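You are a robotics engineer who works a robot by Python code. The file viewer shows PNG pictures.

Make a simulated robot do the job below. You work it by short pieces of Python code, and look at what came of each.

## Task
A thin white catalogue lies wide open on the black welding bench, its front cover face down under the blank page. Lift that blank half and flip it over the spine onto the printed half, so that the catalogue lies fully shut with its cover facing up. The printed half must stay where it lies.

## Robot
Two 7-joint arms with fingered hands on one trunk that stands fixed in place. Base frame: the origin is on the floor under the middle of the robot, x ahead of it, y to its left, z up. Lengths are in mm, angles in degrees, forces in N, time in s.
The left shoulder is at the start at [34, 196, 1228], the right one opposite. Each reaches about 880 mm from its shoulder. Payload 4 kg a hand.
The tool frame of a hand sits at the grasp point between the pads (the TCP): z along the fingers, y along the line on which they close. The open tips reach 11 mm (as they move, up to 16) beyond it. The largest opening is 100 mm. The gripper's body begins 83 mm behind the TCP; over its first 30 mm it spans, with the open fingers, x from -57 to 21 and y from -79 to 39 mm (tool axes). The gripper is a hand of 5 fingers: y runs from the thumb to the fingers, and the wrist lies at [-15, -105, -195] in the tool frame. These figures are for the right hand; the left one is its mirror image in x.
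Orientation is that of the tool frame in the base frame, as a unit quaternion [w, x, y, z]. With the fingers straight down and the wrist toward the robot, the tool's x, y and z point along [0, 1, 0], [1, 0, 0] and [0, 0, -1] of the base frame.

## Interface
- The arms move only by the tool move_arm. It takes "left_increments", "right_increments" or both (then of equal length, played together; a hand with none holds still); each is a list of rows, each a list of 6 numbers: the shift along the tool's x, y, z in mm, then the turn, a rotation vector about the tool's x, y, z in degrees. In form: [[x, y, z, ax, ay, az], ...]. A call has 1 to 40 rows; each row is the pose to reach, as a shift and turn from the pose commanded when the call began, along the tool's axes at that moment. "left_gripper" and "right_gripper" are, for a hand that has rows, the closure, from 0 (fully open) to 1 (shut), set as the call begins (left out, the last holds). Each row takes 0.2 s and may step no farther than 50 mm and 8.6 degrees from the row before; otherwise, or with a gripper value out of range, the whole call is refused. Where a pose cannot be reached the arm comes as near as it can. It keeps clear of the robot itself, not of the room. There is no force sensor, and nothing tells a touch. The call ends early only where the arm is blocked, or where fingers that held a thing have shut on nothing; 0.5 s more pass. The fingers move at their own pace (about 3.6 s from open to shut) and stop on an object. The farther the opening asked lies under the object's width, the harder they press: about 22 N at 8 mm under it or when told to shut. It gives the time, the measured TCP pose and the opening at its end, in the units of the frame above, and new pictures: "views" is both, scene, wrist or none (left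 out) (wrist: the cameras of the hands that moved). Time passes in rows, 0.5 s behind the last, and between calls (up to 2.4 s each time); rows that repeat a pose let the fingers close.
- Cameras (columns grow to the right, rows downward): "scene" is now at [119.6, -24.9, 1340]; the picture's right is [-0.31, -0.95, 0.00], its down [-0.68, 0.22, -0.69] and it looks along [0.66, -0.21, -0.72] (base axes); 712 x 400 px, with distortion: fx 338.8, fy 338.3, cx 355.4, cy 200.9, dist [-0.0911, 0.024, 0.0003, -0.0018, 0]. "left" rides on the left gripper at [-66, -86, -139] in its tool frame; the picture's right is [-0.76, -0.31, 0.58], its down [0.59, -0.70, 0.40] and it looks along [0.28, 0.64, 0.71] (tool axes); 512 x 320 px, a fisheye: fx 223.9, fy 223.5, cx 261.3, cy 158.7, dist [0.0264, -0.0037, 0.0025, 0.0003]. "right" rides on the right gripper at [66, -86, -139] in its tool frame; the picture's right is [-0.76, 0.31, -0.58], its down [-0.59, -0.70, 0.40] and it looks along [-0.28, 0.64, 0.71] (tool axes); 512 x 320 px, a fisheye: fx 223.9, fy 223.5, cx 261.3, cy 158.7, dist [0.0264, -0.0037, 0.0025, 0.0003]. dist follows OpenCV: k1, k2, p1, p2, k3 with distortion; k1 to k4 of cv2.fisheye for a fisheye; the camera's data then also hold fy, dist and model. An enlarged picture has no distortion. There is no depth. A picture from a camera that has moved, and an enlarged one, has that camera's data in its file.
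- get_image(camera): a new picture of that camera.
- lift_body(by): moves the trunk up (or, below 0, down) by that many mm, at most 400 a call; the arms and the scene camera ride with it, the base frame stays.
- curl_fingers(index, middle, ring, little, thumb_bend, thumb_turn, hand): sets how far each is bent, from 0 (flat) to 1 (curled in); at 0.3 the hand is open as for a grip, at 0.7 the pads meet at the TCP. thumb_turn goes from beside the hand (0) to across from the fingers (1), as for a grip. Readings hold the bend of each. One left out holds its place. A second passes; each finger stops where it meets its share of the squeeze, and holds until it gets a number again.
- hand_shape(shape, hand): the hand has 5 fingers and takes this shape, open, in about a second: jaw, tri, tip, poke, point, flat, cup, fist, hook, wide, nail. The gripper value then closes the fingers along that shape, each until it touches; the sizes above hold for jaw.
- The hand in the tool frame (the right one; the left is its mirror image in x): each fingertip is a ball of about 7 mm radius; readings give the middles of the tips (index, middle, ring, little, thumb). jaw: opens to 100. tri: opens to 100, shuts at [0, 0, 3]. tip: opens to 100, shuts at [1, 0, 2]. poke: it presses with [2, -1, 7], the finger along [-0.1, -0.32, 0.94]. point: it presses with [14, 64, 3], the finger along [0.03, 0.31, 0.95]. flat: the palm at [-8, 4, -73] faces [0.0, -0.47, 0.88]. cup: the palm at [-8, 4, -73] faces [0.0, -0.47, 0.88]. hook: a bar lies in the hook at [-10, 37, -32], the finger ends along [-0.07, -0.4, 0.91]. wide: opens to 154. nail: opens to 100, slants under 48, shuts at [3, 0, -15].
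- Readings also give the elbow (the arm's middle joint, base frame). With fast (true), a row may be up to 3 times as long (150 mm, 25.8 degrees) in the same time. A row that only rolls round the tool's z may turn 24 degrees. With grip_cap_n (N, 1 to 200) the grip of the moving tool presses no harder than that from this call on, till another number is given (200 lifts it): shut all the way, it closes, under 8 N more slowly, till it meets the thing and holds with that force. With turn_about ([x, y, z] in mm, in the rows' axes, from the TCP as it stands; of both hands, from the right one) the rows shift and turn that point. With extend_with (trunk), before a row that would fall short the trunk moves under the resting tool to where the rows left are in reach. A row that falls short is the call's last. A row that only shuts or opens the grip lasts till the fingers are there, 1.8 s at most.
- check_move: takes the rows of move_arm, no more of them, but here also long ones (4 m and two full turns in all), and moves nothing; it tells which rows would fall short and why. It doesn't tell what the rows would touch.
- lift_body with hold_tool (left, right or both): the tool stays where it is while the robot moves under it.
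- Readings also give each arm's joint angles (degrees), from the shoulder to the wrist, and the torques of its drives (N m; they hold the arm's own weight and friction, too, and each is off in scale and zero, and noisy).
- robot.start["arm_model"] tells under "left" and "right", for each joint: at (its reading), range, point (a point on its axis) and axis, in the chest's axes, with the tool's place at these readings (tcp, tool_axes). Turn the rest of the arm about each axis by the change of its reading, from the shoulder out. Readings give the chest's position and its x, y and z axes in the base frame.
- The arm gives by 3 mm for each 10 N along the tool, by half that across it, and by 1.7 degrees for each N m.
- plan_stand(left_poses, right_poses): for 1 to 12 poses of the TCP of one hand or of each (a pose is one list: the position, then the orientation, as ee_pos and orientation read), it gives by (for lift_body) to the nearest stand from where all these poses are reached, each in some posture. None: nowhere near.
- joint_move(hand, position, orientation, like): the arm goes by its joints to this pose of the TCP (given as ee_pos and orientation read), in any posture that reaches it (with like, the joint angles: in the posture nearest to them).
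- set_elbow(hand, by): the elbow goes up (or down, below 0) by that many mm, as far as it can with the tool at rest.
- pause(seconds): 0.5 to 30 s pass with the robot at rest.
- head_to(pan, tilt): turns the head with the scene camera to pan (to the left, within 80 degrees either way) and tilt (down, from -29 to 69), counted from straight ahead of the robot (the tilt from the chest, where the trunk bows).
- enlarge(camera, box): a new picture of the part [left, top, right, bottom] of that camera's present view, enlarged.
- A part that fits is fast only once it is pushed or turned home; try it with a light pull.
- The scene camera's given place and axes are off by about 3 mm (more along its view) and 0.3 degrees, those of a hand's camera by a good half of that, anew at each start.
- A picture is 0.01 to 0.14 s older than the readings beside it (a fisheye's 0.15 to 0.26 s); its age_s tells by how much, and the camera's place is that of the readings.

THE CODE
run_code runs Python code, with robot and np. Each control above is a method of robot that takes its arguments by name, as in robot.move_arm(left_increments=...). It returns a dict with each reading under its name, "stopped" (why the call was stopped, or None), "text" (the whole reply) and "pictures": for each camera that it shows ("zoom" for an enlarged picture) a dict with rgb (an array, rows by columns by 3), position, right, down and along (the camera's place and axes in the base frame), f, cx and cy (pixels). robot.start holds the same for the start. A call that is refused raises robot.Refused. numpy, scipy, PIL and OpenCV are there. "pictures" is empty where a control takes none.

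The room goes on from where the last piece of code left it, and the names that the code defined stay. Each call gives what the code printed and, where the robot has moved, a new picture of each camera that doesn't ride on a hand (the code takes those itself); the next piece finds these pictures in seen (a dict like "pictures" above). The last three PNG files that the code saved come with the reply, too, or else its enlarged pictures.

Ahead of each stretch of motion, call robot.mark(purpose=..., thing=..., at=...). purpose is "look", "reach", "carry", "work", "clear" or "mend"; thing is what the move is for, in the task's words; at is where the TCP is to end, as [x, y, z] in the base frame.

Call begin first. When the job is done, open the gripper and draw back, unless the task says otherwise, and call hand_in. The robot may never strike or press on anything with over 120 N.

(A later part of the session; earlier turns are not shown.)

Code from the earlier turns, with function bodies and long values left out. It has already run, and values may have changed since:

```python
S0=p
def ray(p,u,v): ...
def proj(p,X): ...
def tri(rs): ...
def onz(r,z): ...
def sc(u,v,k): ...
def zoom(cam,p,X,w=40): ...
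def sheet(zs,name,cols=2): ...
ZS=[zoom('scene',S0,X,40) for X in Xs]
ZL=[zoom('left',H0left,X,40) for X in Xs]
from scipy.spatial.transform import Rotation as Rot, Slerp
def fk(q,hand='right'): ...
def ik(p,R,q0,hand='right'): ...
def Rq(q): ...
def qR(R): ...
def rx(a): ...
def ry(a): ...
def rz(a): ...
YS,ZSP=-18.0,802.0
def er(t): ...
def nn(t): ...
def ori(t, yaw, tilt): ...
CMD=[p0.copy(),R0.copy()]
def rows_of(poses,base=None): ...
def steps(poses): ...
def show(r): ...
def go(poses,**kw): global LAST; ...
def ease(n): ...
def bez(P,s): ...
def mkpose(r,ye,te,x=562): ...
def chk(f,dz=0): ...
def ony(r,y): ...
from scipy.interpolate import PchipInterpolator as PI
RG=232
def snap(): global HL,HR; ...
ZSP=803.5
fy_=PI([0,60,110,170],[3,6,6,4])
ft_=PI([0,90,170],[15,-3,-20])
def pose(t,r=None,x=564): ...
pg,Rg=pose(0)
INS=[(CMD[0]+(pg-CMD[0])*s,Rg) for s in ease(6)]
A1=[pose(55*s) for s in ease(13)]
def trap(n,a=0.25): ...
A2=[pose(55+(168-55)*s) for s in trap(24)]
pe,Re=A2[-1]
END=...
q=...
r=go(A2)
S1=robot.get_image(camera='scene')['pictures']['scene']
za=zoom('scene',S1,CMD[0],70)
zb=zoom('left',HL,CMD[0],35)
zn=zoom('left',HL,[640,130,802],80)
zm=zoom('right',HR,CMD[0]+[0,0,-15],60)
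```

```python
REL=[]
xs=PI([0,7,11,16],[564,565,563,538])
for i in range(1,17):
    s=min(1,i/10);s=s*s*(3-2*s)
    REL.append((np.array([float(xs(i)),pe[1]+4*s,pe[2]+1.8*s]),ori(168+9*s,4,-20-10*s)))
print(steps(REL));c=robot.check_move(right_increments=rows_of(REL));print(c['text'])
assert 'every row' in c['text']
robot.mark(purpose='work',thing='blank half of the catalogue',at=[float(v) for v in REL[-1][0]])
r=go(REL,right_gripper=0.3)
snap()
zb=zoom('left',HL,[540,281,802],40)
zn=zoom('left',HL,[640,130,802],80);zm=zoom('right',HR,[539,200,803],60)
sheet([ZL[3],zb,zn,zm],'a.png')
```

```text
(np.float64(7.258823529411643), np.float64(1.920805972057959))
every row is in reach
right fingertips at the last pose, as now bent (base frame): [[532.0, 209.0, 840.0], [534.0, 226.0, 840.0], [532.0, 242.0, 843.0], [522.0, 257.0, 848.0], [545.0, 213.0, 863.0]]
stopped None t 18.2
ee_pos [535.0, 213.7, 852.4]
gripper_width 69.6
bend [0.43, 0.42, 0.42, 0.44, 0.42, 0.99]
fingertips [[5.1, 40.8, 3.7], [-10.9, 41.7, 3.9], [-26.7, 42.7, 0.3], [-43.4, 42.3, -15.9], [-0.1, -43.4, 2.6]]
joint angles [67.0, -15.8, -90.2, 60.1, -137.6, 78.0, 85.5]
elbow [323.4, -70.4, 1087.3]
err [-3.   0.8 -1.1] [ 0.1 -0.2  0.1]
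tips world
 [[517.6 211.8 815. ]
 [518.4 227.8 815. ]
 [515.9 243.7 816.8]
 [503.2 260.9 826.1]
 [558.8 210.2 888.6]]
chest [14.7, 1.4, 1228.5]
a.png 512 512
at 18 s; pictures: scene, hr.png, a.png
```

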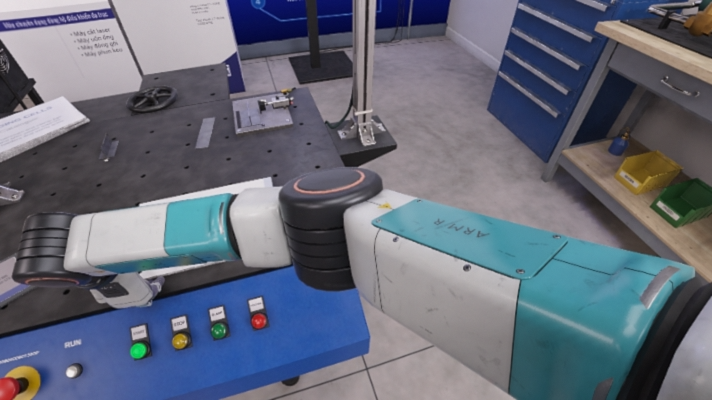

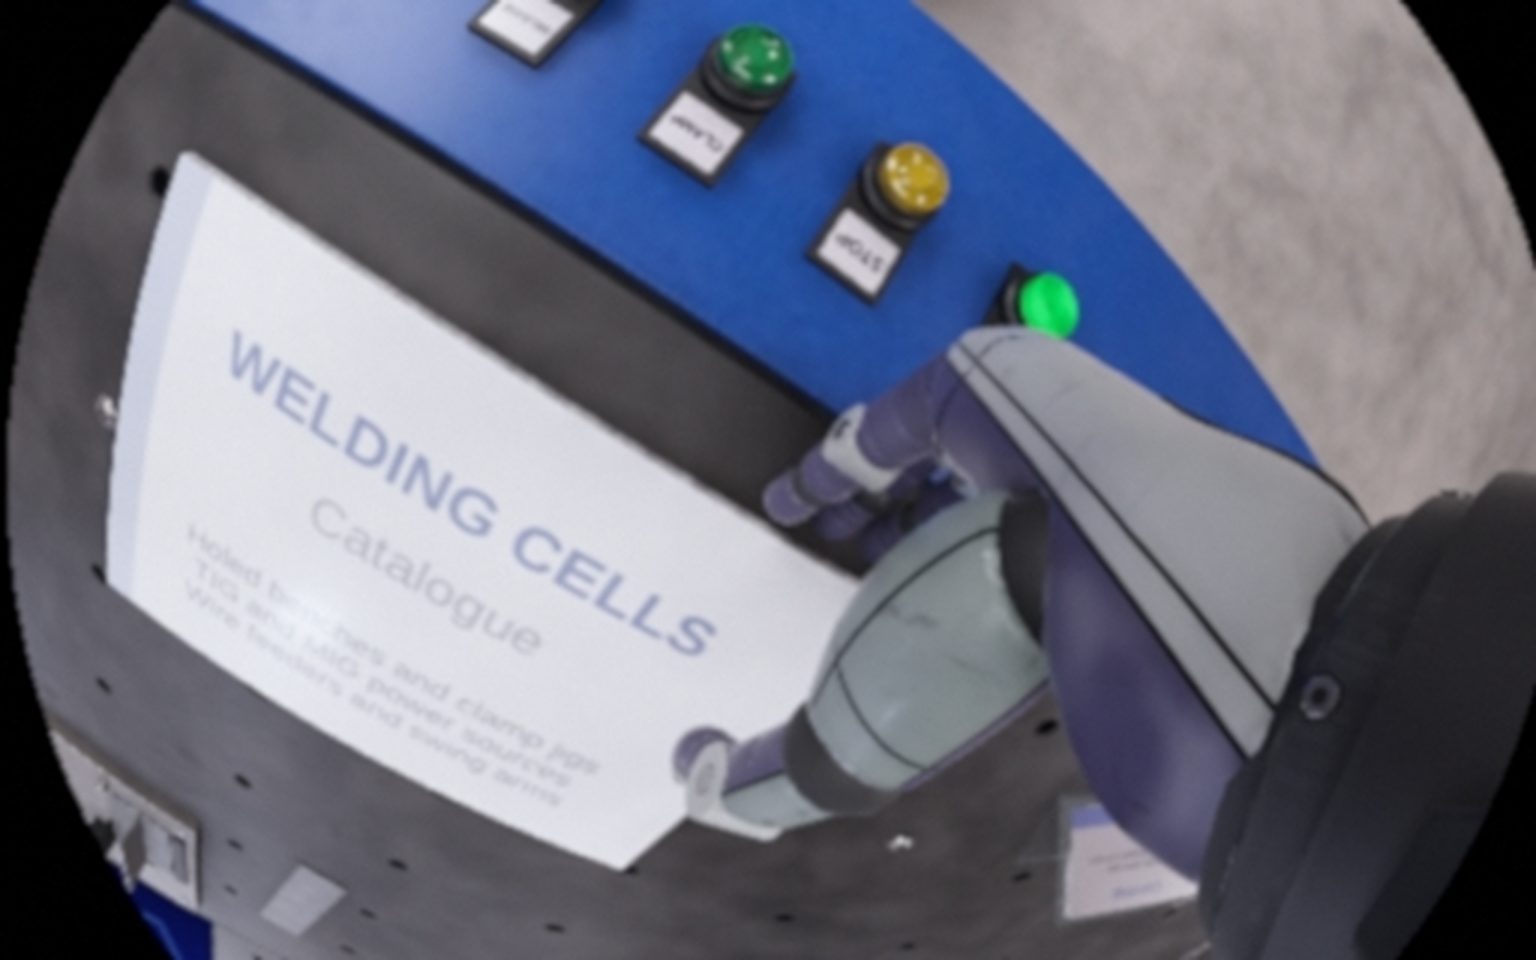

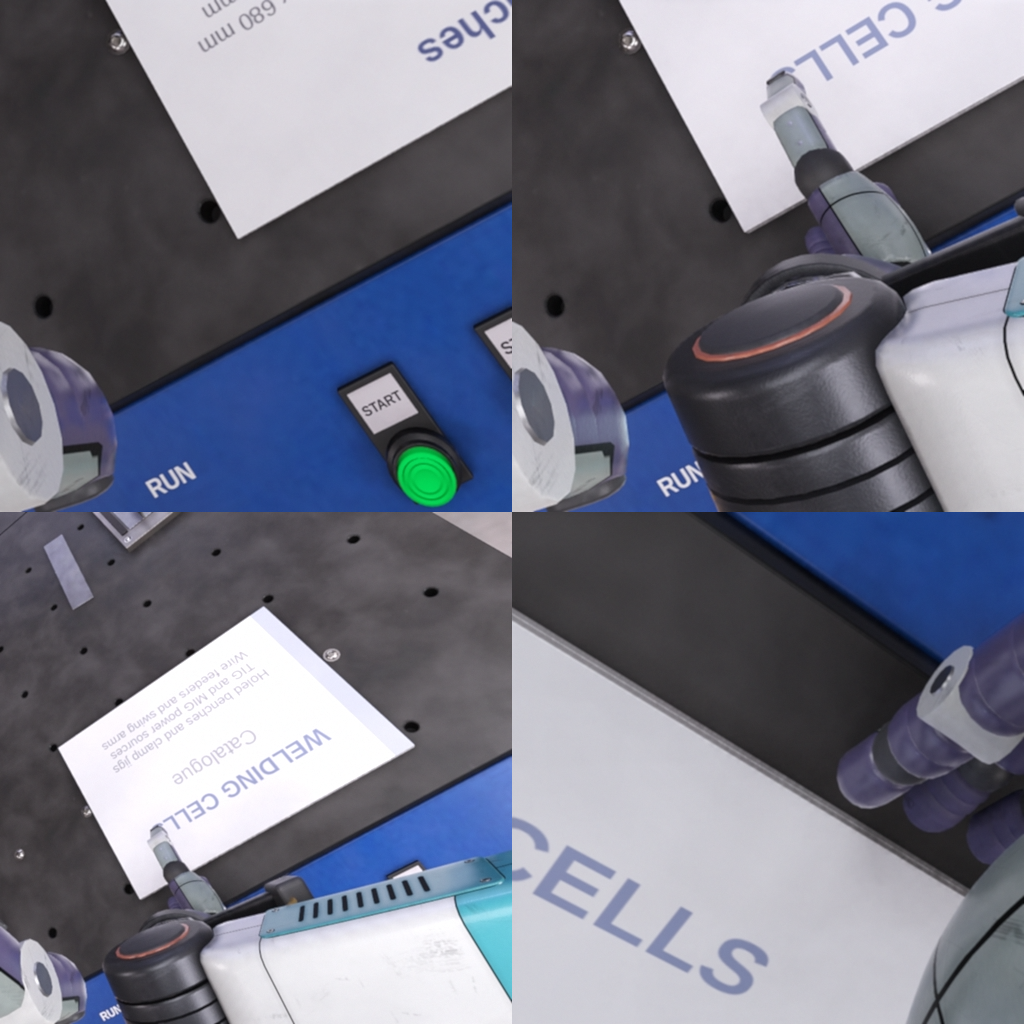

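```python
pa,Ra=CMD;pb=np.array([500,-100,1020.]);Rb=ori(100,4,-10)
B=[pa,pa+[-10,-10,110],pb+[0,130,-10],pb];sl=Slerp([0,1],Rot.from_matrix([Ra,Rb]))
OUT=[(bez(B,s),sl(s**1.6).as_matrix()) for s in ease(15)]
print(steps(OUT));c=robot.check_move(right_increments=rows_of(OUT));print(c['text'])
if steps(OUT)[1]>8.5:
    OUT=[(bez(B,s),sl(s**1.6).as_matrix()) for s in ease(18)];print(steps(OUT));c=robot.check_move(right_increments=rows_of(OUT))
assert 'every row' in c['text']
robot.mark(purpose='clear',thing='catalogue',at=[float(v) for v in pb])
r=go(OUT,right_gripper=0.0)
S1=robot.get_image(camera='scene')['pictures']['scene']
ZE=[zoom('scene',S0,X,40) for X in([540,281,802],[541,-18,802])]
sheet([ZS[3],ZS[1]]+ZE,'a.png')
```

```text
(np.float64(40.90795965627465), np.float64(9.273229505247256))
every row is in reach
right fingertips at the last pose, as now bent (base frame): [[495.0, -60.0, 1007.0], [496.0, -56.0, 1023.0], [493.0, -53.0, 1039.0], [478.0, -53.0, 1057.0], [509.0, -140.0, 1026.0]]
(np.float64(34.00494152423538), np.float64(7.73423299626134))
stopped None t 22.1
ee_pos [498.1, -98.7, 1020.3]
gripper_width 99.9
bend [0.3, 0.3, 0.29, 0.3, 0.28, 0.98]
fingertips [[6.3, 55.8, 0.0], [-11.1, 56.9, 3.9], [-27.9, 58.1, 0.5], [-43.6, 53.1, -21.1], [0.2, -57.8, 2.9]]
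joint angles [24.9, 58.8, -43.6, 130.2, -153.7, 18.8, 117.4]
elbow [130.4, -481.7, 1055.9]
err [-1.9  1.3  0.3] [0.  0.4 0.1]
tips world
 [[ 487.8  -45.6 1005.3]
 [ 492.8  -40.9 1021.8]
 [ 490.5  -37.3 1038.5]
 [ 471.3  -42.9 1056.9]
 [ 511.1 -154.4 1028.9]]
chest [14.6, -0.7, 1229.6]
a.png 398 712
at 22 s; pictures: scene, a.png
```

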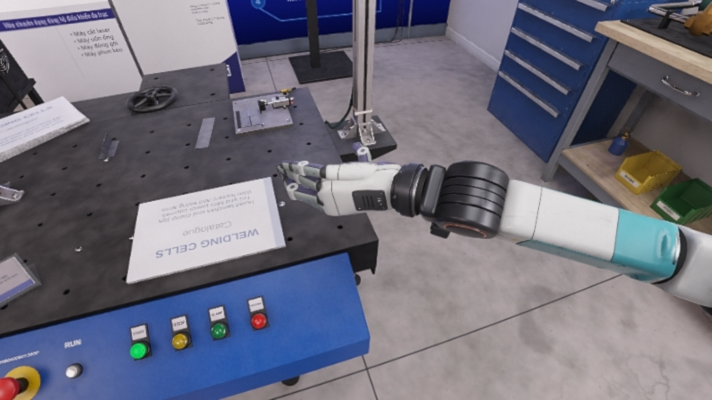

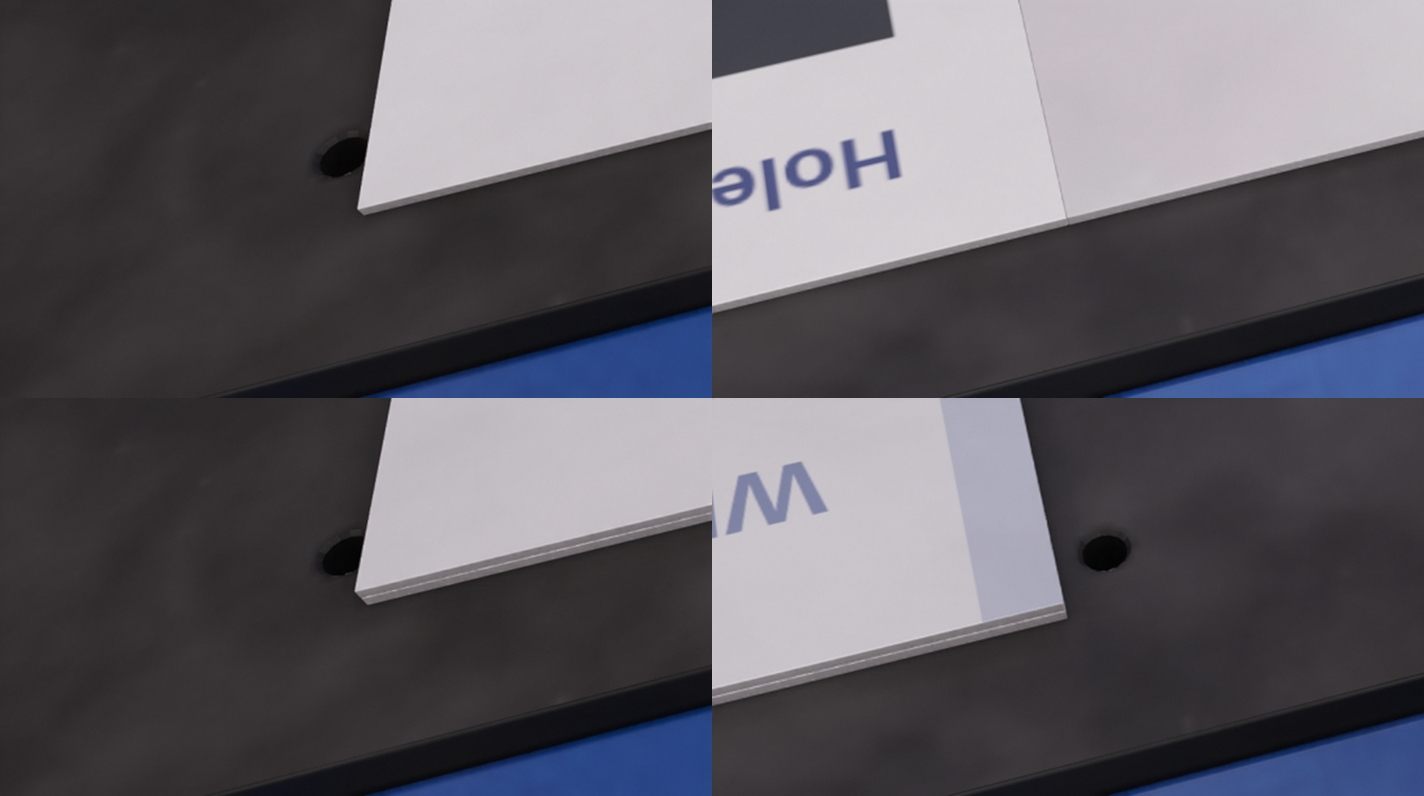

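```python
print(onz(ray(ZE[0],367,604-398),800)-onz(ray(ZS[3],364,215),800), 'hole ref',onz(ray(ZE[0],345,557-398),800)-onz(ray(ZS[3],342,157),800))
print(onz(ray(ZE[1],1067-712,618-398),800)-onz(ray(ZS[1],1069-712,225),800))
```

```text
[2.7 0.3 0. ] hole ref [-0.3 -0.1  0. ]
[2.  0.3 0. ]
at 22 s; pictures: none, as the robot has not moved
```

Request:
hand_in()

```text
Handed in.
```

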